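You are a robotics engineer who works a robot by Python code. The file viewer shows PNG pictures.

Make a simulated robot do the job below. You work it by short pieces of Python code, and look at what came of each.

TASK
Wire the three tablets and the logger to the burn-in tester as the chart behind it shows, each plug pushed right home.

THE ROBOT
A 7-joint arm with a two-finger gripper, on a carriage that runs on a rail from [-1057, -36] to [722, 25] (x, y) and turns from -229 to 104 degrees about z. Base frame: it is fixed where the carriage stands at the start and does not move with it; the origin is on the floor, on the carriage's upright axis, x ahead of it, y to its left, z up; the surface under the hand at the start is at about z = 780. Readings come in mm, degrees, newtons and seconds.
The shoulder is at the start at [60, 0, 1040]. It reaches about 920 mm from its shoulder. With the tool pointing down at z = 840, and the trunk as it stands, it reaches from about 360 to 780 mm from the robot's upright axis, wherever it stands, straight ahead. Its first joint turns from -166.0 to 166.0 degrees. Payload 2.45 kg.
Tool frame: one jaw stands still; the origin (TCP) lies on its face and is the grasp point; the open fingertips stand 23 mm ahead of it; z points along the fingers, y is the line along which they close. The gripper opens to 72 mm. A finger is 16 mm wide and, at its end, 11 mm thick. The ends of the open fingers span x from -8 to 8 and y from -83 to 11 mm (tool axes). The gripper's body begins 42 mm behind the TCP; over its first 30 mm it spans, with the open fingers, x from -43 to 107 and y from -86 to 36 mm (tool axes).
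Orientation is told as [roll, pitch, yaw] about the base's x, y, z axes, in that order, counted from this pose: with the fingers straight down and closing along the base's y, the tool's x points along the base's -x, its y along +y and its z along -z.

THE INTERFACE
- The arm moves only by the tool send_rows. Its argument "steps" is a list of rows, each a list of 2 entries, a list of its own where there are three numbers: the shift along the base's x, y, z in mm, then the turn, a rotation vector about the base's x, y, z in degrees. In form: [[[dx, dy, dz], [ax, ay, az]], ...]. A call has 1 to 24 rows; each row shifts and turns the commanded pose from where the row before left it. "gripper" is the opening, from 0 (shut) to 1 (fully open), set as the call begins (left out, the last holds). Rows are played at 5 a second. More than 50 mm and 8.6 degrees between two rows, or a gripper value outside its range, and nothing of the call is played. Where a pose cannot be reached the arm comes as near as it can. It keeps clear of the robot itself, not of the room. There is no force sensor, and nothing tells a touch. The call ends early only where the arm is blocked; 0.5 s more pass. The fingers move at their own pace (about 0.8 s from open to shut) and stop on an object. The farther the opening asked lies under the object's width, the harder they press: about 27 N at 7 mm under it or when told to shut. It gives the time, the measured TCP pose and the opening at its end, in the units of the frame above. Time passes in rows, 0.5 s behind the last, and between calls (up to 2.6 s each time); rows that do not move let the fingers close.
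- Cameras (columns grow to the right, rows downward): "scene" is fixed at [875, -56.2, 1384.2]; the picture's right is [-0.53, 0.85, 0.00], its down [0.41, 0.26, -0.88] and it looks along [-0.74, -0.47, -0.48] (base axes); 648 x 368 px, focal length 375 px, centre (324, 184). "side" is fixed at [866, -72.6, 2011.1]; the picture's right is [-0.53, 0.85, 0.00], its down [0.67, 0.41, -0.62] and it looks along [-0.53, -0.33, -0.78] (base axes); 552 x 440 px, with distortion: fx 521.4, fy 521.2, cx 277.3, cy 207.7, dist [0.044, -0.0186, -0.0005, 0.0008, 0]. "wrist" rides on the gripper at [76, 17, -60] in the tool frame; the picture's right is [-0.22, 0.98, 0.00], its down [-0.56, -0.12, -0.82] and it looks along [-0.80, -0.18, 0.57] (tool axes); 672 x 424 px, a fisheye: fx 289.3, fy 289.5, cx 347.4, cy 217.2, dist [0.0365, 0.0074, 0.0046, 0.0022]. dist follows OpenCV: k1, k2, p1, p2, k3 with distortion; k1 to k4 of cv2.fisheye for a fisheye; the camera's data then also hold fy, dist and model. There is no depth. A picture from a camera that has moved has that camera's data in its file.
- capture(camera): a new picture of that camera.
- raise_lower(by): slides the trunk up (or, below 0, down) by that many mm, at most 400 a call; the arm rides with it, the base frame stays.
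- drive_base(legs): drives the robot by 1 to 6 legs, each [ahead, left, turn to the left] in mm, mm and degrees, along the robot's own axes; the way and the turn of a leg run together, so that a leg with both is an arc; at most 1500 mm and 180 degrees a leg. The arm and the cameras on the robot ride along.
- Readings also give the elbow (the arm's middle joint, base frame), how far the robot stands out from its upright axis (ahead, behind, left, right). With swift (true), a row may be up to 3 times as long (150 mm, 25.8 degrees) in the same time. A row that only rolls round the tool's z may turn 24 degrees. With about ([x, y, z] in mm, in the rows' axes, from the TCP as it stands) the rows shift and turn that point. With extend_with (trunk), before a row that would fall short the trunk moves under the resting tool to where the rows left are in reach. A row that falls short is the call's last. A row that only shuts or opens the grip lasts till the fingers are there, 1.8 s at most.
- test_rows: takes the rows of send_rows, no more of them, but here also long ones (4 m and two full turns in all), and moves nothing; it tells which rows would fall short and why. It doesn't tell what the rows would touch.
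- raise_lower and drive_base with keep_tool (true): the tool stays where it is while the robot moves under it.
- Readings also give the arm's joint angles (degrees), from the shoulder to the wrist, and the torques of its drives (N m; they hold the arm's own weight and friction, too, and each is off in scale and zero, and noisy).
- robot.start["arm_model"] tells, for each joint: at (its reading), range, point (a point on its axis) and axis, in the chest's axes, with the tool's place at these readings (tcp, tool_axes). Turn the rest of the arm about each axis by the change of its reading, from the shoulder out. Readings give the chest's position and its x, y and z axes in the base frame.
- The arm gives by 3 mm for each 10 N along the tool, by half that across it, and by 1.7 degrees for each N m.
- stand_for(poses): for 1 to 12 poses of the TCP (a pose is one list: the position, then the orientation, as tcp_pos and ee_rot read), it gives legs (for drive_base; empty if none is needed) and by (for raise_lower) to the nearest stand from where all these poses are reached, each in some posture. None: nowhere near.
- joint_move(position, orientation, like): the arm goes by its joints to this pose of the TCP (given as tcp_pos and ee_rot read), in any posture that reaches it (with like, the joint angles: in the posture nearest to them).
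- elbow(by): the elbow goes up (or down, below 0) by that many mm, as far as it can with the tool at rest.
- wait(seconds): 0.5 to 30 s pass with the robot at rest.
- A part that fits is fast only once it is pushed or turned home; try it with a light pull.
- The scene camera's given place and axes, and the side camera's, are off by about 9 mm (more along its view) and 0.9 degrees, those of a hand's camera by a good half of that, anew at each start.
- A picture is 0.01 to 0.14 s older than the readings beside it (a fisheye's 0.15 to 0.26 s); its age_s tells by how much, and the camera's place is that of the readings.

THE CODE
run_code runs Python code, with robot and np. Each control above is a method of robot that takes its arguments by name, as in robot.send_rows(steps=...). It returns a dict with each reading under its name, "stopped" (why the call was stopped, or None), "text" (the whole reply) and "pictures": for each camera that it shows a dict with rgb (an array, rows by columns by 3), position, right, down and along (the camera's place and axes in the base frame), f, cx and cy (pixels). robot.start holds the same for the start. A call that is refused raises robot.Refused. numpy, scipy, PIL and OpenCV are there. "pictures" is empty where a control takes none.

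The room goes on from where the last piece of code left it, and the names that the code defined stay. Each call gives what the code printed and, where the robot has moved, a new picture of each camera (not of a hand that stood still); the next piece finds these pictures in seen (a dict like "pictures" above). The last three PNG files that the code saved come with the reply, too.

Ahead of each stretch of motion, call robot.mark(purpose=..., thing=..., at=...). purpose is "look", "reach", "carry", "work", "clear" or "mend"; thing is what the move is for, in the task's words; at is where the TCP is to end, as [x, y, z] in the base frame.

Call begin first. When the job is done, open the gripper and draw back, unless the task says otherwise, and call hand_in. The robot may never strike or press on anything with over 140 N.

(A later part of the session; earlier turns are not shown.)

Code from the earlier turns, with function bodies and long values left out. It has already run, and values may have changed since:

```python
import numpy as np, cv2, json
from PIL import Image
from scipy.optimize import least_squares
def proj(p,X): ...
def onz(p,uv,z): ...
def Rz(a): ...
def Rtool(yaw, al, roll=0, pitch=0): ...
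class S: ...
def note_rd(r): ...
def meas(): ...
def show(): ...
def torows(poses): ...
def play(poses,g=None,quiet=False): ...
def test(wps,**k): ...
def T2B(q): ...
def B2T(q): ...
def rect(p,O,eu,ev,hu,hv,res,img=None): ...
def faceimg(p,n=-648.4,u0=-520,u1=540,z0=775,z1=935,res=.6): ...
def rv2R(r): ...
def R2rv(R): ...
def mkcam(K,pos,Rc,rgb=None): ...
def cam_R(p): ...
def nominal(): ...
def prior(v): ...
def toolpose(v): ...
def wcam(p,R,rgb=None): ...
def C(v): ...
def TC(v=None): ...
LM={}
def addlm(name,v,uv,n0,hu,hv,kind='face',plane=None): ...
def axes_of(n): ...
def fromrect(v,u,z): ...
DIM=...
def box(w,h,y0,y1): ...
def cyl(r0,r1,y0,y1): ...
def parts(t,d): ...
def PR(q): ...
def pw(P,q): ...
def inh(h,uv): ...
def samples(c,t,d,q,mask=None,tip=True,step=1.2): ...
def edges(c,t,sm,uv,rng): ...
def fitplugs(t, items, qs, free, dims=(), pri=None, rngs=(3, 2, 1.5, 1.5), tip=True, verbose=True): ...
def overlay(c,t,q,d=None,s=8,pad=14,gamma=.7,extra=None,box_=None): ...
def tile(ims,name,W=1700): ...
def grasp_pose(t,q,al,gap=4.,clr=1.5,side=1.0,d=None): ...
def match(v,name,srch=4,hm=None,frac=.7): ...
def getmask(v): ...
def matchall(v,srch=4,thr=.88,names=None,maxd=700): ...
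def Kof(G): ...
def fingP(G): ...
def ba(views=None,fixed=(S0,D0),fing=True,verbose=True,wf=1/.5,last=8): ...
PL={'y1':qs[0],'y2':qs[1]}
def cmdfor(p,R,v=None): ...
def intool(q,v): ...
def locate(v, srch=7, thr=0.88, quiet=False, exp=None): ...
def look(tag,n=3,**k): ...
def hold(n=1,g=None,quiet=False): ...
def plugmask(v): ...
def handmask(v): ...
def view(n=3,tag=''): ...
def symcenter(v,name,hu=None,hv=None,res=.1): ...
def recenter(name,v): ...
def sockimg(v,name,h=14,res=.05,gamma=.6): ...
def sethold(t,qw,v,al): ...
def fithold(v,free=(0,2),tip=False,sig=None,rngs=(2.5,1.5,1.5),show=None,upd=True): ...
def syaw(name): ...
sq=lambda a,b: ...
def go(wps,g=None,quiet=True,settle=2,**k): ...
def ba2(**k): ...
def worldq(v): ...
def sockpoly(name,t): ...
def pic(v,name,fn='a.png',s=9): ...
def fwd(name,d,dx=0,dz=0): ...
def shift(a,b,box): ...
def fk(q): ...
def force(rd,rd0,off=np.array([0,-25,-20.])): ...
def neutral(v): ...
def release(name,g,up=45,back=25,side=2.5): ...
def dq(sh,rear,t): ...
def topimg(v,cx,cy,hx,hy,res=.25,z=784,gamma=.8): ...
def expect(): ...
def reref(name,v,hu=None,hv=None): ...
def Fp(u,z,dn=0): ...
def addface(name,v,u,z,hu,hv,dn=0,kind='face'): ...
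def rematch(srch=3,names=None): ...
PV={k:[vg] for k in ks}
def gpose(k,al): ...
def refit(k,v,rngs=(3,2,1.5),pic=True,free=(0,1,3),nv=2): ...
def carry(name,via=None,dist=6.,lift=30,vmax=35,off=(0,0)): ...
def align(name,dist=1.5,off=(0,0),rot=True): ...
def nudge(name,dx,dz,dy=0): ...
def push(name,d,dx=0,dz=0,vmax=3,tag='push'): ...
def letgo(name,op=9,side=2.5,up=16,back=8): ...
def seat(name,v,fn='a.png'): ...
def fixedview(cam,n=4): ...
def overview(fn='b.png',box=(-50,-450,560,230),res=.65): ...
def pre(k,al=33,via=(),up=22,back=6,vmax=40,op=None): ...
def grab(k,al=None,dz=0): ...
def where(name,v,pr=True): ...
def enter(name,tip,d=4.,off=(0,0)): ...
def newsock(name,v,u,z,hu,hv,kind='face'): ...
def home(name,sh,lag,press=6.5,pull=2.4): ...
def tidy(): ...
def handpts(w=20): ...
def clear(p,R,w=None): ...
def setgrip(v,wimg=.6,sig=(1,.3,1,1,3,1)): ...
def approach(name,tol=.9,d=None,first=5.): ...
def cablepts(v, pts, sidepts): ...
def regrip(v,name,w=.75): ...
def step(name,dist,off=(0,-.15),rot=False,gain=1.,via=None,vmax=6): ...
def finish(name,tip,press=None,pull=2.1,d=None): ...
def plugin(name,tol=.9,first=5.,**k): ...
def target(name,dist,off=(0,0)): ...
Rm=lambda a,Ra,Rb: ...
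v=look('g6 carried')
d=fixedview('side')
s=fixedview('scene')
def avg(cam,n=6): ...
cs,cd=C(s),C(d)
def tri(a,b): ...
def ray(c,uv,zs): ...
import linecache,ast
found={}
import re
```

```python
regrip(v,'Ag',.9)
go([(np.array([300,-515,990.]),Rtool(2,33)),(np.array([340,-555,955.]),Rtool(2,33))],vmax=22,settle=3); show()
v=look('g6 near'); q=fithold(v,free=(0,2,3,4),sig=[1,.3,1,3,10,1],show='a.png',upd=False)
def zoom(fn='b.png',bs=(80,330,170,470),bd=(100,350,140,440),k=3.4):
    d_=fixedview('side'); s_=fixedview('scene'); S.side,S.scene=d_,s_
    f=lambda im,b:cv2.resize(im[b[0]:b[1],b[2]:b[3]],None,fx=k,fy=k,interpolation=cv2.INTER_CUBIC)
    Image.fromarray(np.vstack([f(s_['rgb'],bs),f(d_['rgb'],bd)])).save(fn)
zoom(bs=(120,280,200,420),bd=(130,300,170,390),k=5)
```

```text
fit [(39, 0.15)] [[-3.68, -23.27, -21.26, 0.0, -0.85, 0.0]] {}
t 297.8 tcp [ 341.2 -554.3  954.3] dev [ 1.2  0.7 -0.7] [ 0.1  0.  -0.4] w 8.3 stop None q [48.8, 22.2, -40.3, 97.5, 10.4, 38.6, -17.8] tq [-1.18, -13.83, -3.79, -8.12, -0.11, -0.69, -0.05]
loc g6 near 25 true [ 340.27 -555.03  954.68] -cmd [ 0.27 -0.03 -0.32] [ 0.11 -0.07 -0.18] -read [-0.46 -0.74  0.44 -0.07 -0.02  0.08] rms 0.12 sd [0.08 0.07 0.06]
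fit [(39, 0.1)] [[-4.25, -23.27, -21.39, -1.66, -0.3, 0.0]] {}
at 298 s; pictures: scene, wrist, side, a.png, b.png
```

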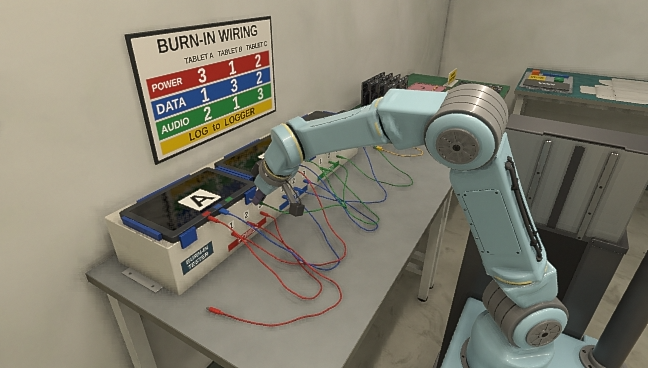

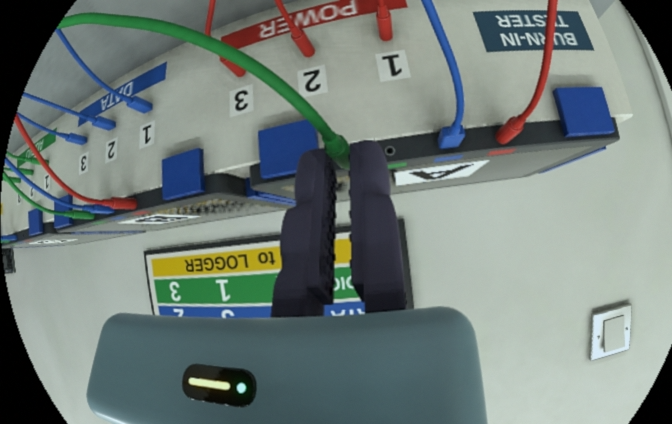

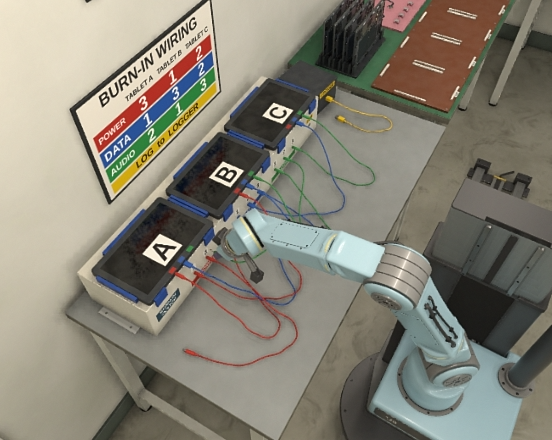

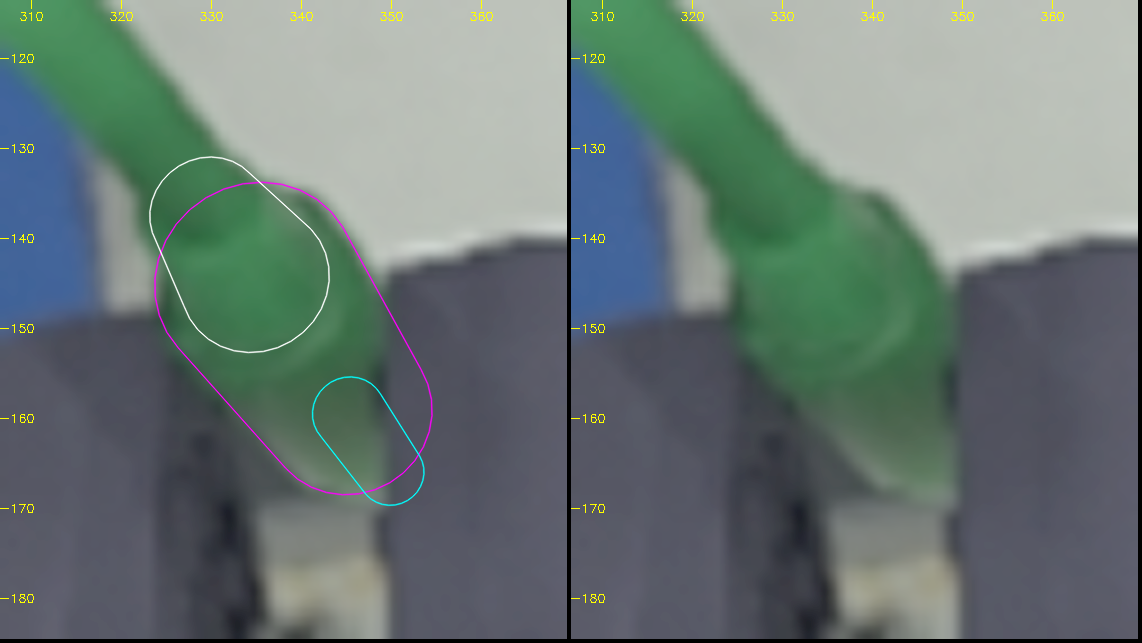

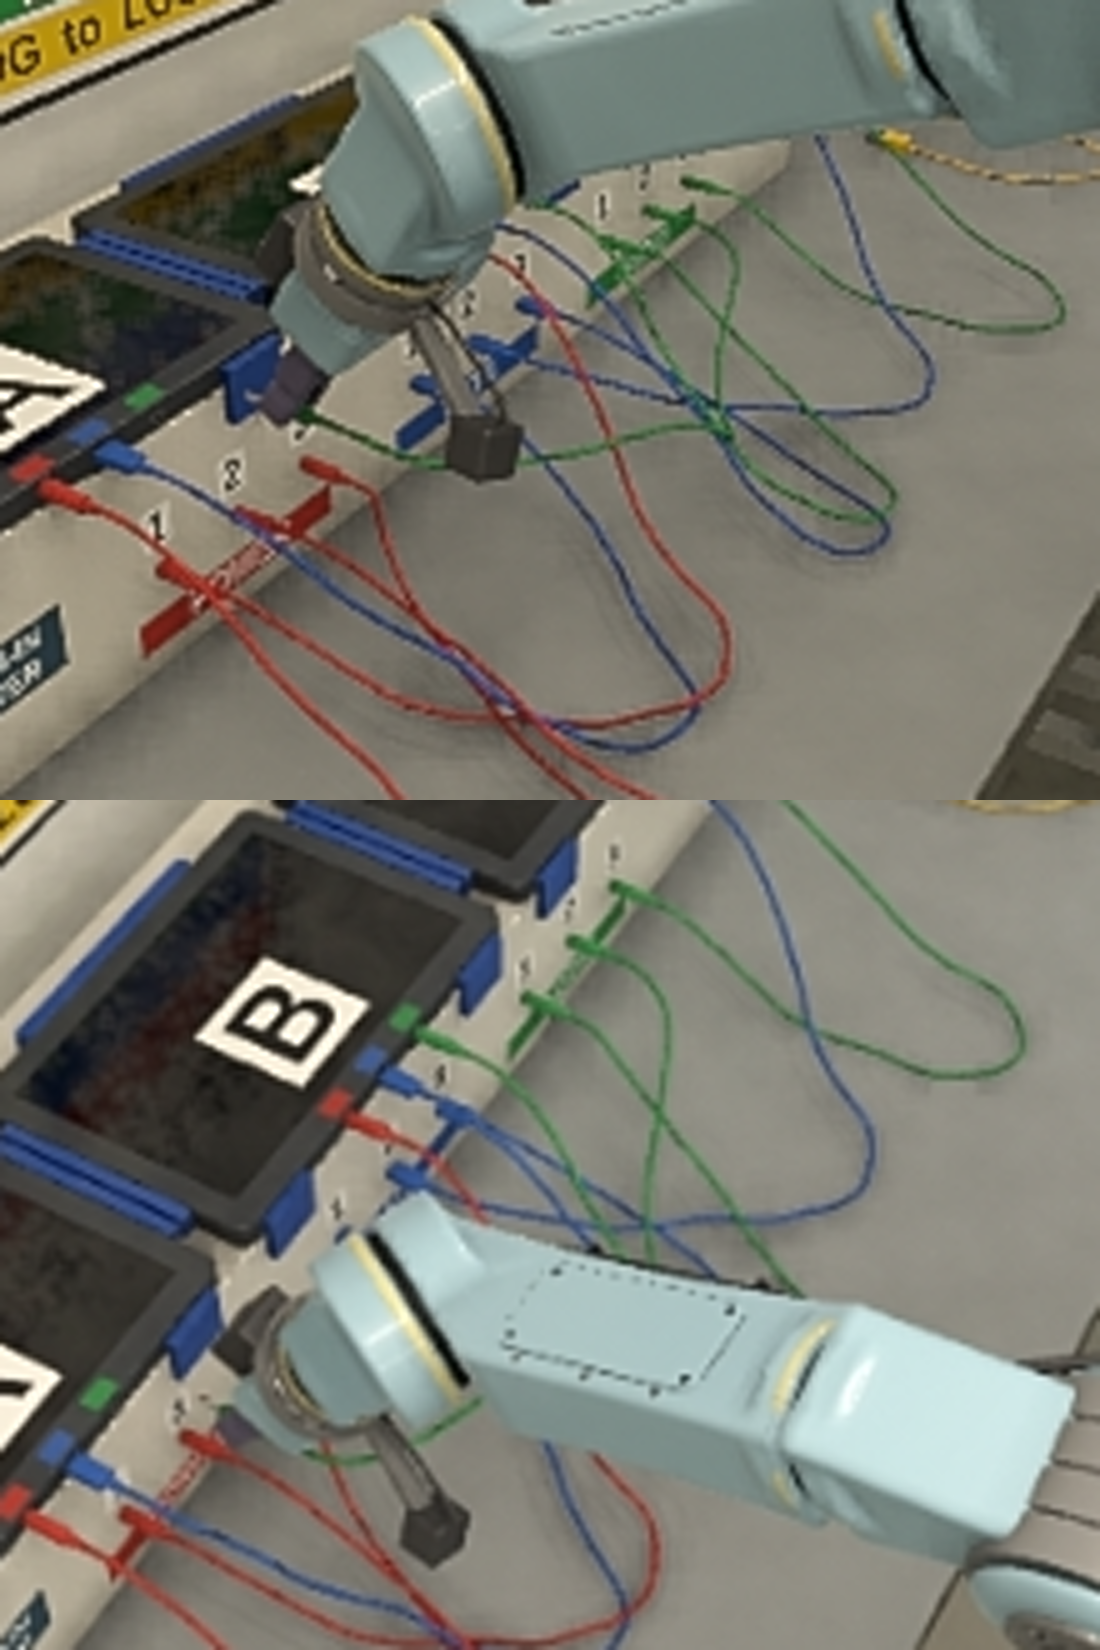

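```python
regrip(v,'Ag',.7)
S.tmouth=S.rd['time_s']+.1
name='Ag'; p,R=cmdfor(*target(name,DIM['G']['Lt']+9)); print(p,clear(p,R,w=8),clear(p+[0,-23,0],R,w=8),clear(p+[3,-23,0],R,w=17))
v=carry(name,dist=9,via=[(p+[-2,9,1],R)],vmax=16)
regrip(v,name,.9); where(name,v); pic(v,name); zoom(bs=(120,280,200,420),bd=(130,300,170,390),k=5)
```

```text
fit [(39, 0.16)] [[-3.62, -23.27, -20.64, 0.0, -2.23, 0.0]] {}
[ 359.85908243 -586.13399975  940.01857686] {'Ab': 16.0, 'face': 25.8} {'Ab': 16.7, 'face': 2.8} {'Ab': 13.7, 'face': 2.7}
t 299.6 tcp [ 361.9 -586.8  940. ] dev [ 2.04 -0.67 -0.02] [-0.01 -0.07 -0.2 ] w 8.3 stop None q [51.1, 28.2, -38.3, 90.7, 11.7, 41.8, -18.0] tq [-1.22, -16.59, -3.98, -8.65, -0.07, -0.67, -0.03]
loc Ag 9 21 true [ 360.84 -586.83  940.07] -cmd [ 0.98 -0.69  0.06] [ 0.12 -0.02 -0.22] -read [-0.34  0.65  0.13  0.05  0.02 -0.06] rms 0.09 sd [0.07 0.06 0.04]
fit [(39, 0.19)] [[-3.67, -23.27, -20.81, 0.0, -2.01, 0.0]] {}
   tip [0.63 8.32 0.43] shoulder [ 0.64 22.32  0.39] yaw,pitch,roll [-0.05 -0.15  0.04]
at 300 s; pictures: scene, wrist, side, a.png, b.png
```

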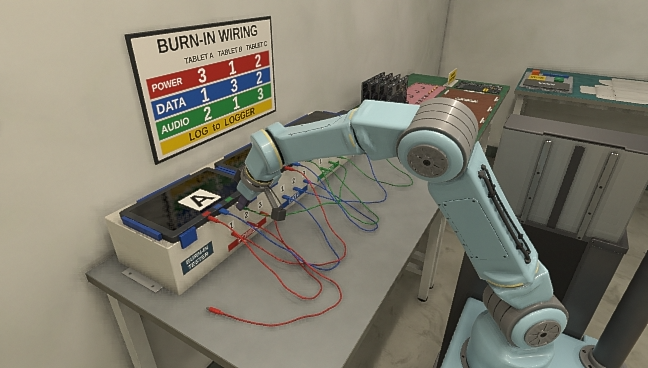

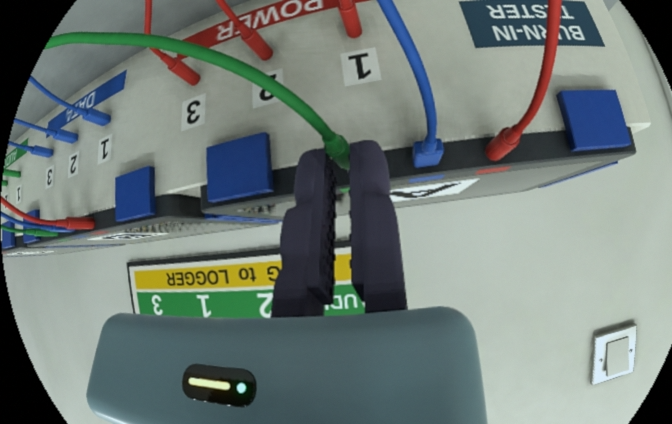

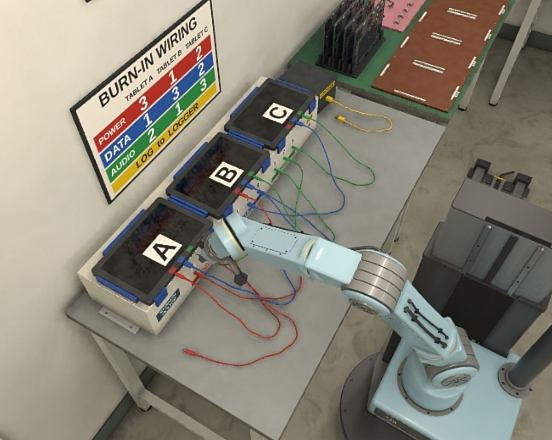

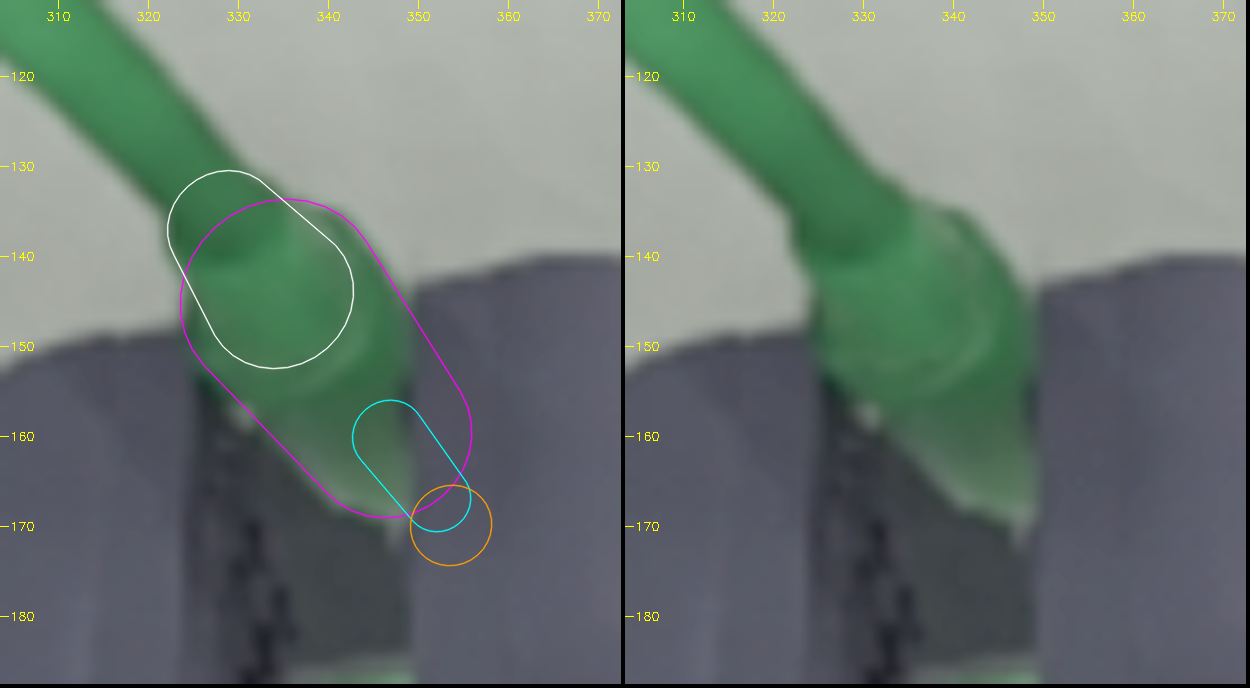

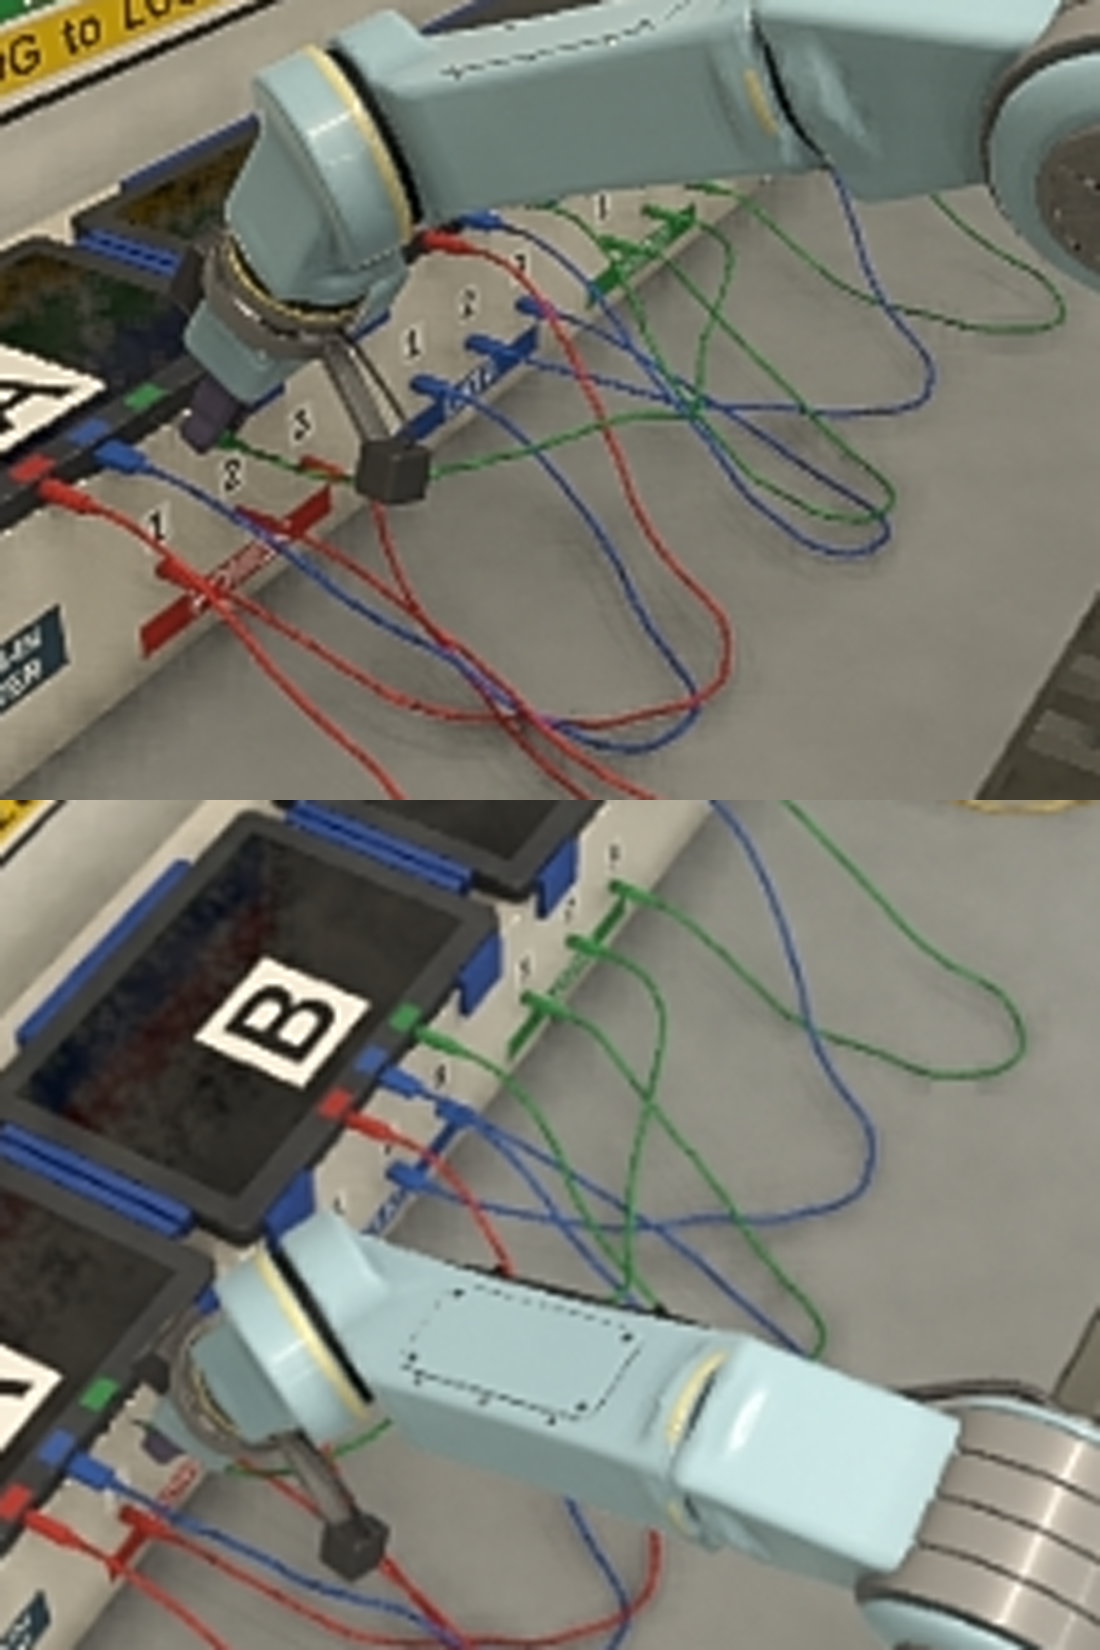

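```python
for tg in ['Ab out','P2 out','g6 carried','g6 near']:
    uu=[x for x in S.views if x['tag']==tg][-1]
    if 'Ag' in uu['obs']:
        X,x=symcenter(uu,'Ag'); print(tg,((X-LM['Ag']['X'])@Rz(S.G['fy'])).round(2),(C(uu)['position']-LM['Ag']['X']).round())
    else: print(tg,'no obs')
X,x=symcenter(uu,'Ag'); dX=(X-LM['Ag']['X'])@Rz(S.G['fy'])
assert abs(dX).max()<.8
LM['Ag']['X']=LM['Ag']['X']+Rz(S.G['fy'])@(dX*[.8,0,.5])
ok=plugin('Ag'); print(ok)
```

```text
Ab out [-0.27  0.   -0.09] [-19. 174.  50.]
P2 out [-0.21  0.   -0.05] [-86. 180.  86.]
g6 carried [-0.18  0.   -0.13] [-91. 258. 112.]
g6 near [-0.37  0.   -0.09] [ -6. 174.  46.]
step 5.0 bias [ 0.32 -0.6  -0.61] n 20
fit [(39, 0.21)] [[-3.69, -23.27, -20.79, 0.0, -1.98, 0.0]] {}
   tip [-0.72  5.06 -0.66] shoulder [-0.72 19.06 -0.69] yaw,pitch,roll [-0.03 -0.14  0.07]
step 1.8 bias [-0.41 -0.63 -0.93] n 21
fit [(39, 0.21)] [[-3.7, -23.27, -20.82, 0.0, -1.96, 0.0]] {}
   tip [-0.75  1.79 -0.43] shoulder [-0.74 15.79 -0.46] yaw,pitch,roll [-0.05 -0.13  0.05]
in lag [0.6  1.25 0.74] F [ 1.5 -2.1  0.2]
   tip [ 0.34 -2.73  0.53] shoulder [ 0.38 11.27  0.51] yaw,pitch,roll [-0.15 -0.1   0.08]
fit [(40, 0.21)] [[-3.68, -23.27, -20.64, 0.0, -2.61, 0.0]] {}
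home lag [1.1  5.8  0.82] F [ -0.8 -19.3   1.7] w 8.3
   tip [  0.76 -14.35  -0.26] shoulder [ 0.7  -0.36 -0.05] yaw,pitch,roll [ 0.23  0.86 -0.06]
   tab res {}
fit [(41, 0.14)] [[-3.71, -23.27, -20.24, 0.0, -4.02, 0.0]] {}
pull lag [ 0.92 -1.45  0.34] F [-1.6  4.   0.1] w 8.3
   tip [  0.68 -14.11  -0.07] shoulder [ 0.57 -0.11 -0.11] yaw,pitch,roll [ 0.45 -0.17  0.06]
HOLDS
True
at 305 s; pictures: scene, wrist, side, a.png
```

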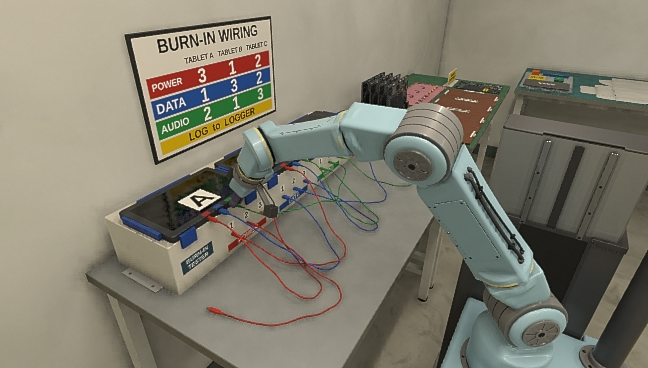

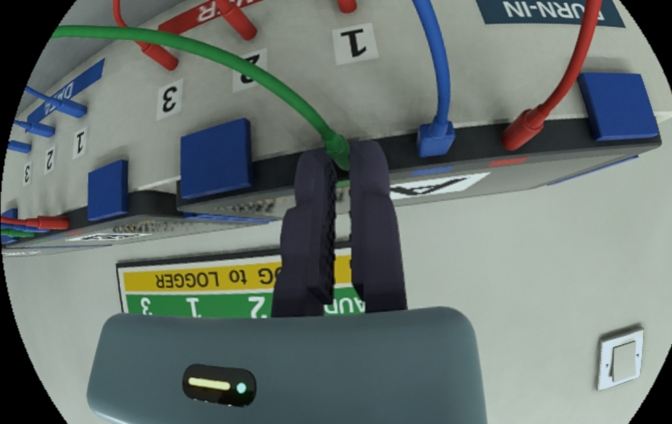

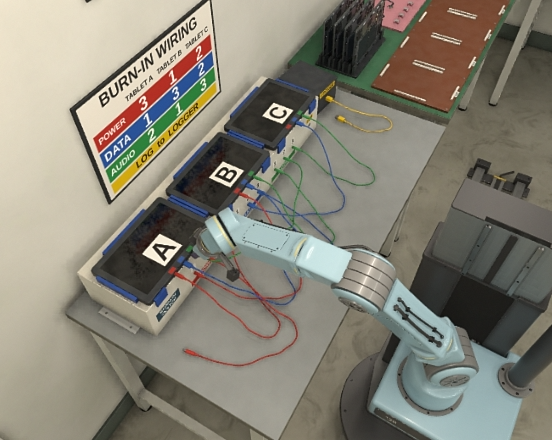

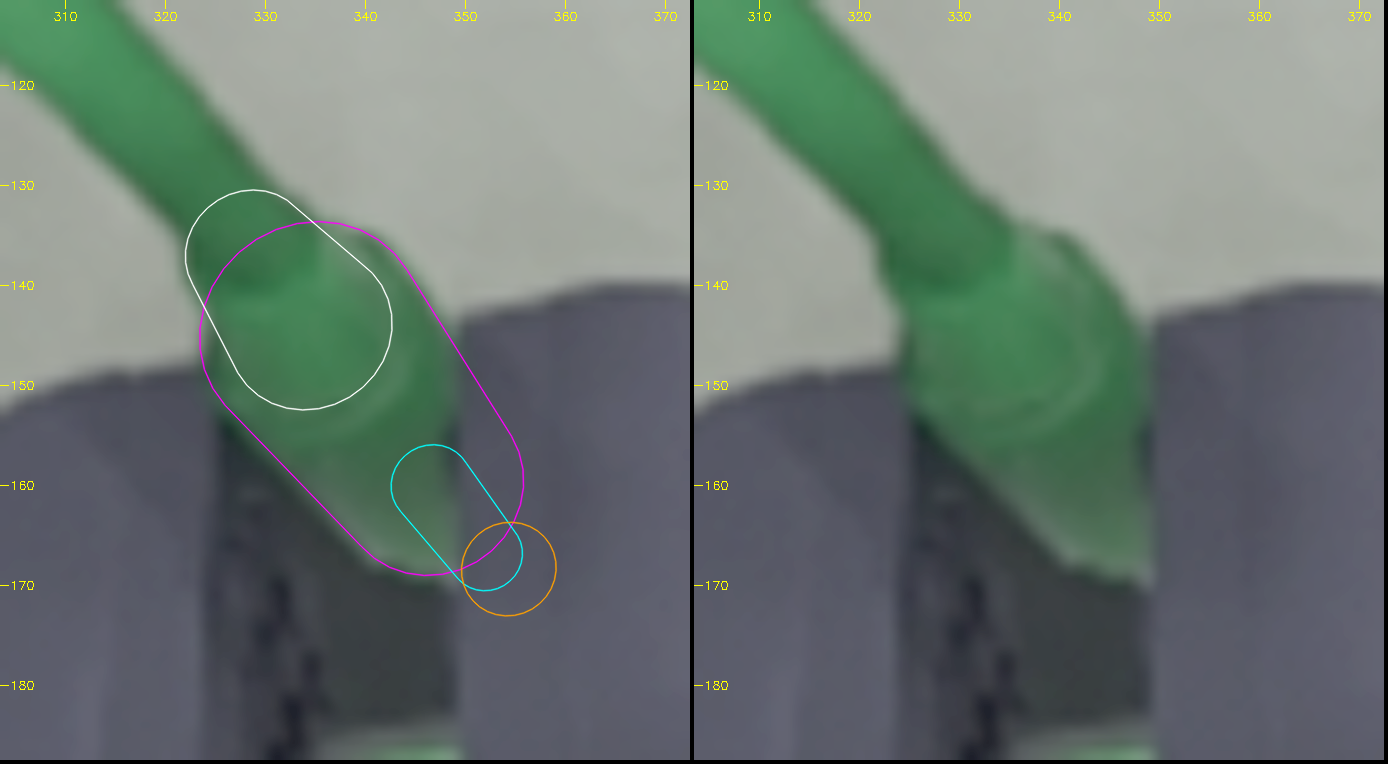

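```python
w=letgo('Ag',op=9,side=3)
go(w+[(np.array([385,-575,975.]),Rtool(3,31)),(np.array([490,-540,955.]),Rtool(7,25))],vmax=38,settle=3); v=look('Ag out'); ims=seat('Ag',v); ims2=seat('Ab',v); ims3=seat('Ar',v); tile(list(ims)+list(ims2)+list(ims3),'a.png')
overview(box=(280,-470,320,210),res=0.55)
```

```text
loc Ag out 22 true [ 488.79 -541.4   957.65] -cmd [-1.21 -1.4   2.65] [ 0.13 -0.04 -0.03] -read [ 0.38  0.44  0.22 -0.02  0.05 -0.  ] rms 0.12 sd [0.08 0.17 0.11]
seat Ag [-0.01 -0.78  0.  ] yaw -0.2 n [54]
seat Ab [ 0.15 -0.16  0.  ] yaw -1.1 n [46]
seat Ar [-0.6   0.24  0.  ] yaw -1.9 n [25]
at 308 s; pictures: scene, wrist, side, a.png, b.png
```

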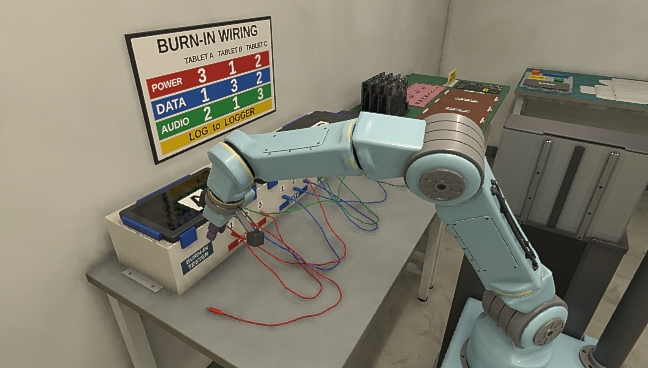

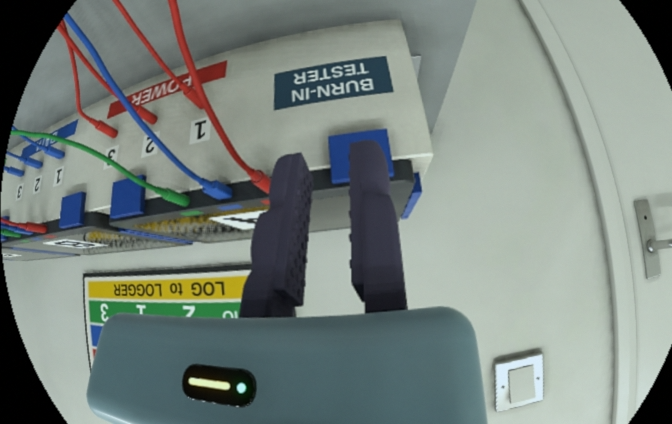

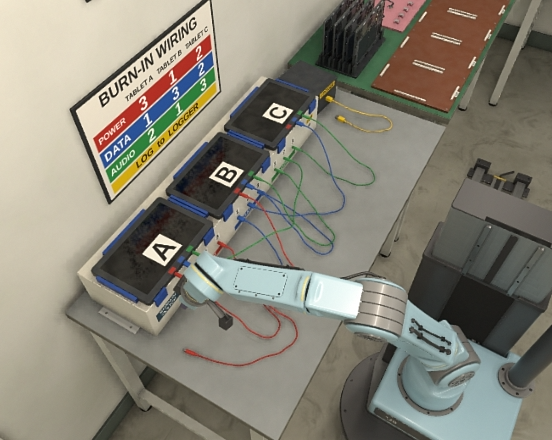

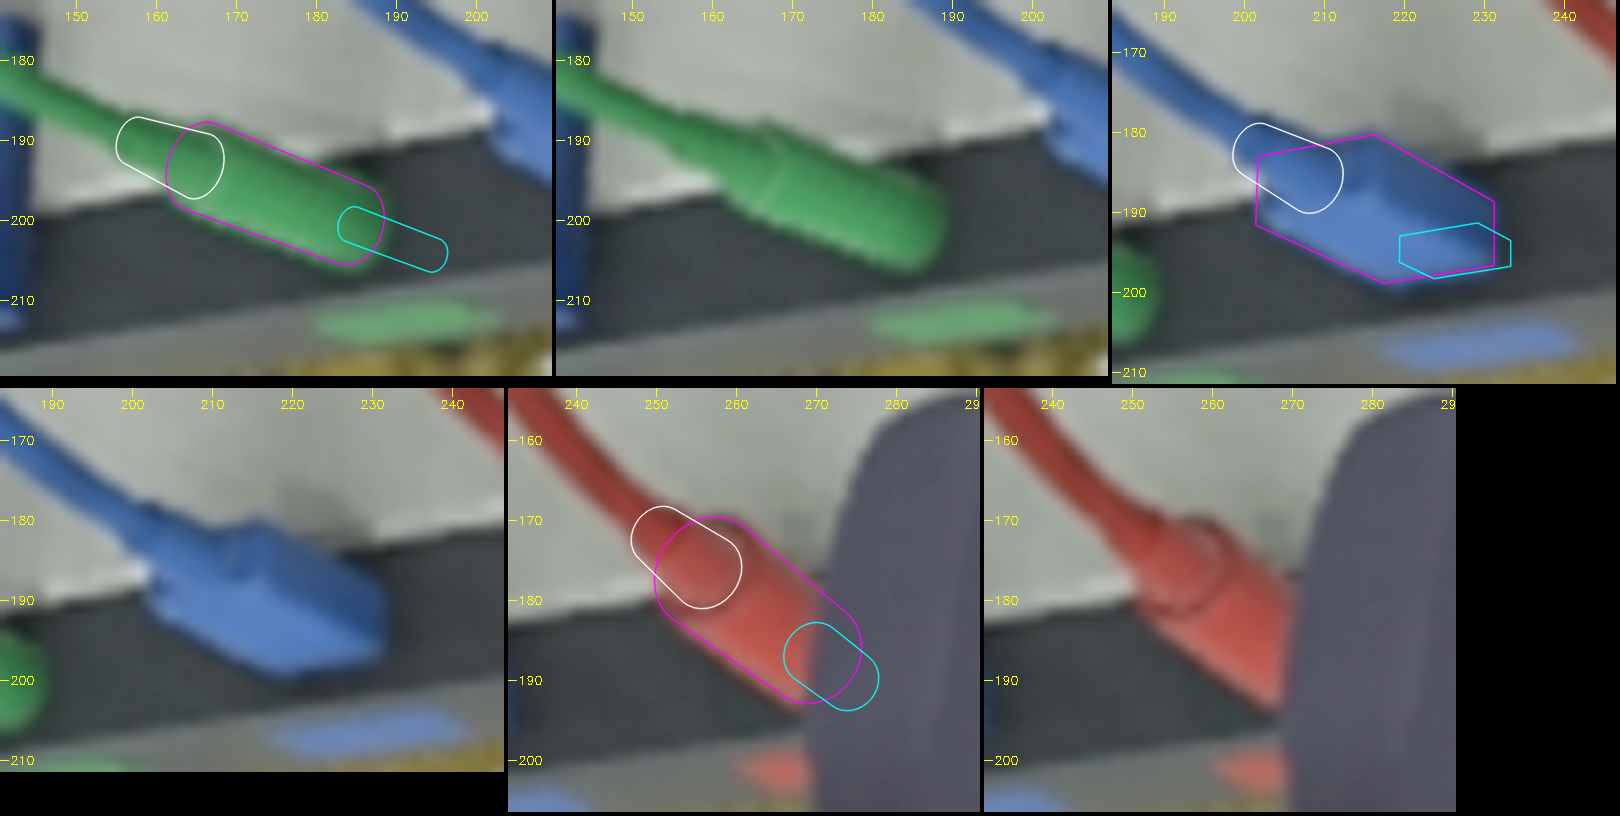

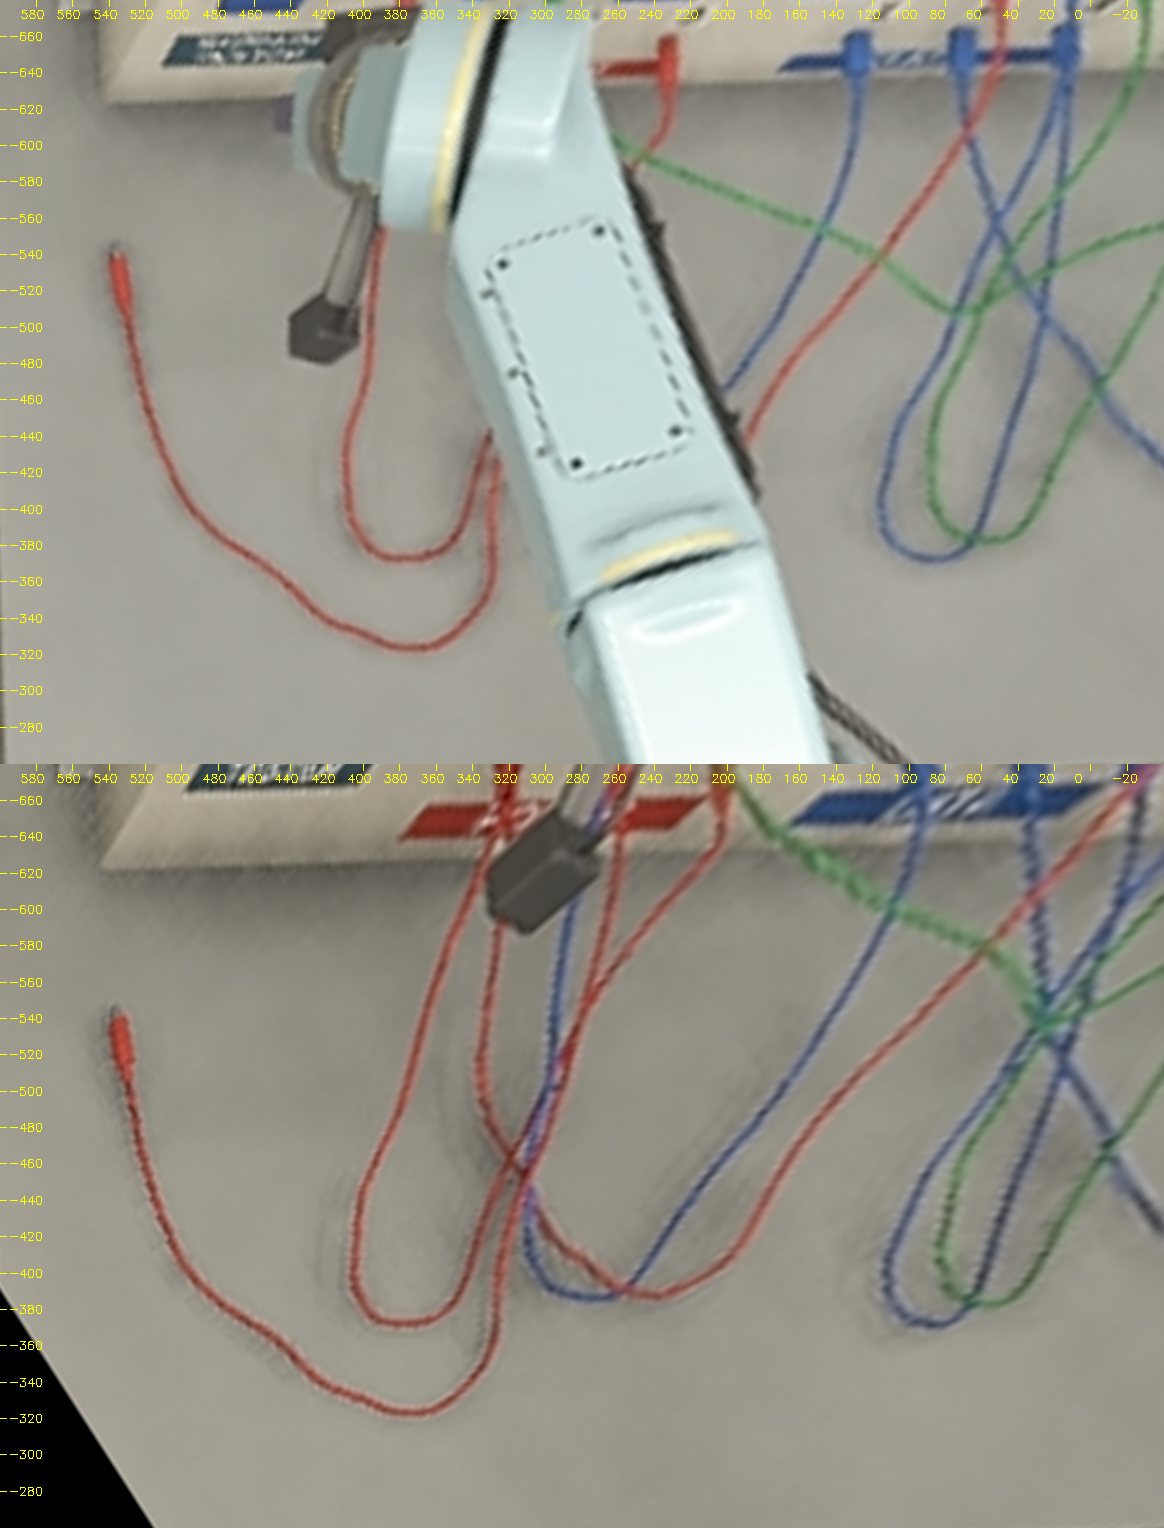

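```python
S.thing='red power plug for tablet C'
q=PL['r6']; gp,gR=gpose('r6',33); Rq=Rz(q[3]); print(gp)
robot.mark(purpose='reach',thing=S.thing,at=gp.round().tolist())
go([(gp+Rq@[0,36,66],Rtool(q[3],23))],g=18/72,vmax=40,settle=3)
v=look('r6 look'); PV['r6']=[]; refit('r6',v,nv=1,pic=False)
v=pre('r6',up=20); print(list(v['obs']))
qs,_=fitplugs('R',[(C(u),getmask(u),0) for u in PV['r6']],[PL['r6']],(0,1,2,3),tip=False,rngs=(3,2,1.5))
```

```text
[ 537.75166307 -513.53632363  805.17122577]
loc r6 look 11 true [ 532.76 -477.39  871.14] -cmd [ 1.53  0.74 -0.04] [-0.27  0.21 -0.01] -read [ 0.48  0.22 -0.55 -0.13 -0.02  0.01] rms 0.39 sd [0.13 0.32 0.39]
fit [(69, 0.14)] [[536.46, -537.06, 785.02, 10.26, 0.0, 0.0]] {}
  moved [ 0.4  -0.09  0.   -0.16  0.    0.  ]
loc r6 pre 10 true [ 535.96 -508.5   824.06] -cmd [ 0.34 -0.03 -1.14] [ 0.13  0.01 -0.27] -read [ 0.8   0.88  0.06 -0.11 -0.02 -0.01] rms 0.13 sd [0.13 0.34 0.31]
fit [(69, 0.14), (78, 0.09)] [[536.5, -536.88, 785.02, 10.32, 0.0, 0.0]] {}
  moved [0.04 0.18 0.   0.06 0.   0.  ]
['bD+', 'dP3', 'dP1', 'dP2', 'bP+', 'tP', 'tP2', 'BI3', 'BI4', 'BIa']
fit [(69, 0.12), (78, 0.1)] [[536.5, -537.21, 784.86, 10.33, 0.0, 0.0]] {}
at 311 s; pictures: scene, wrist, side, a.png
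```

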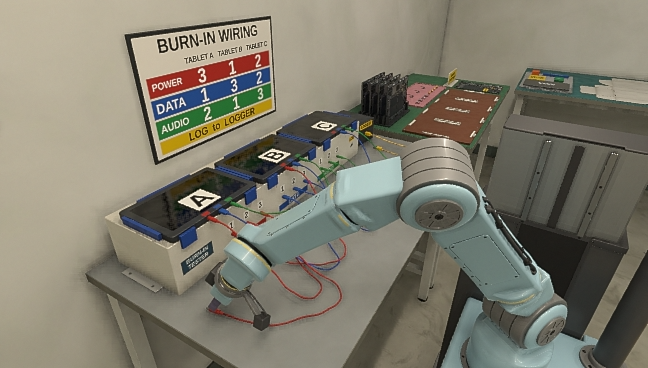

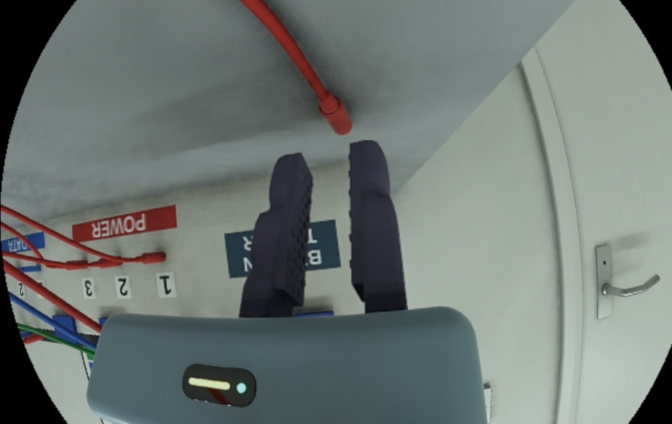

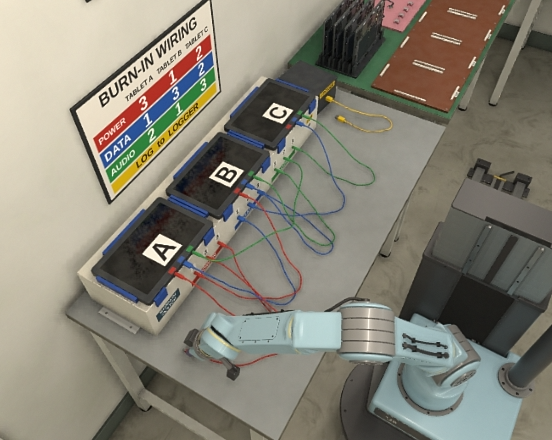

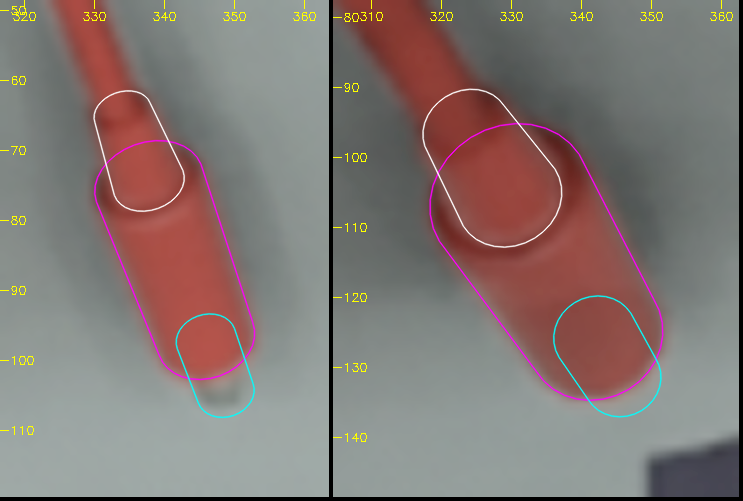

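```python
PL['r6']=(PL['r6']+qs[0])/2
e=grab('r6',dz=-.4)
assert e[2]<1.9 and 7.2<S.rd['grip_width']<10
robot.mark(purpose='carry',thing=S.thing,at=[-144,-604,939])
go([(S.p+[0,1,16],S.R),(np.array([532,-503,915.]),Rtool(8,33)),(np.array([490,-490,990.]),Rtool(4,33)),(np.array([420,-482,1015.]),Rtool(2,33))],vmax=42,settle=1); show()
r=robot.drive_base(legs=[[-470,-16,0]]); note_rd(r); S.p,S.R=meas(); print(r['stopped'],r['tcp_pos'],r['grip_width'])
v=look('r6 carried'); q=fithold(v,free=(0,2,4),sig=[1,.3,1,1,10,1],show='a.png',upd=False)
zoom(bs=(110,310,190,430),bd=(110,320,160,400),k=4.2)
```

```text
t 312.8 tcp [ 536.4 -513.6  806.7] dev [-1.49 -0.01  0.87] [-0.26 -0.07 -0.09] w 8.0 stop None q [35.0, 36.2, -31.7, 102.8, 17.4, 17.1, -0.3] tq [-0.84, -18.03, -4.33, -7.15, -0.14, -0.7, -0.06]
  tcp-goal [-1.36 -0.57  1.56] n 11
held [ -4.3  -22.05 -21.41   0.     0.27   0.  ] [-0.21  0.27 -0.01]
fit [(47, 0.21)] [[-4.18, -22.05, -21.04, 0.0, -0.82, 0.0]] {}
t 314.8 tcp [ 420.1 -482.3 1014.7] dev [ 0.1 -0.3 -0.3] [ 0.11 -0.16  0.01] w 8.0 stop None q [22.6, 15.3, -54.3, 98.5, -6.4, 47.0, 0.5] tq [-1.58, -8.44, -3.79, -8.31, -0.27, -0.71, -0.08]
None [-53.4, -500.9, 1013.3] 8.0
loc r6 carried 36 true [ -54.28 -501.19 1013.42] -cmd [-0.88 -0.29  0.12] [-0.04 -0.15  0.05] -read [-1.27  0.19  0.02 -0.04 -0.14  0.  ] rms 0.15 sd [0.1  0.07 0.11]
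fit [(46, 0.15)] [[-4.14, -22.05, -21.18, 0.0, -0.33, 0.0]] {}
at 318 s; pictures: scene, wrist, side, a.png, b.png
```

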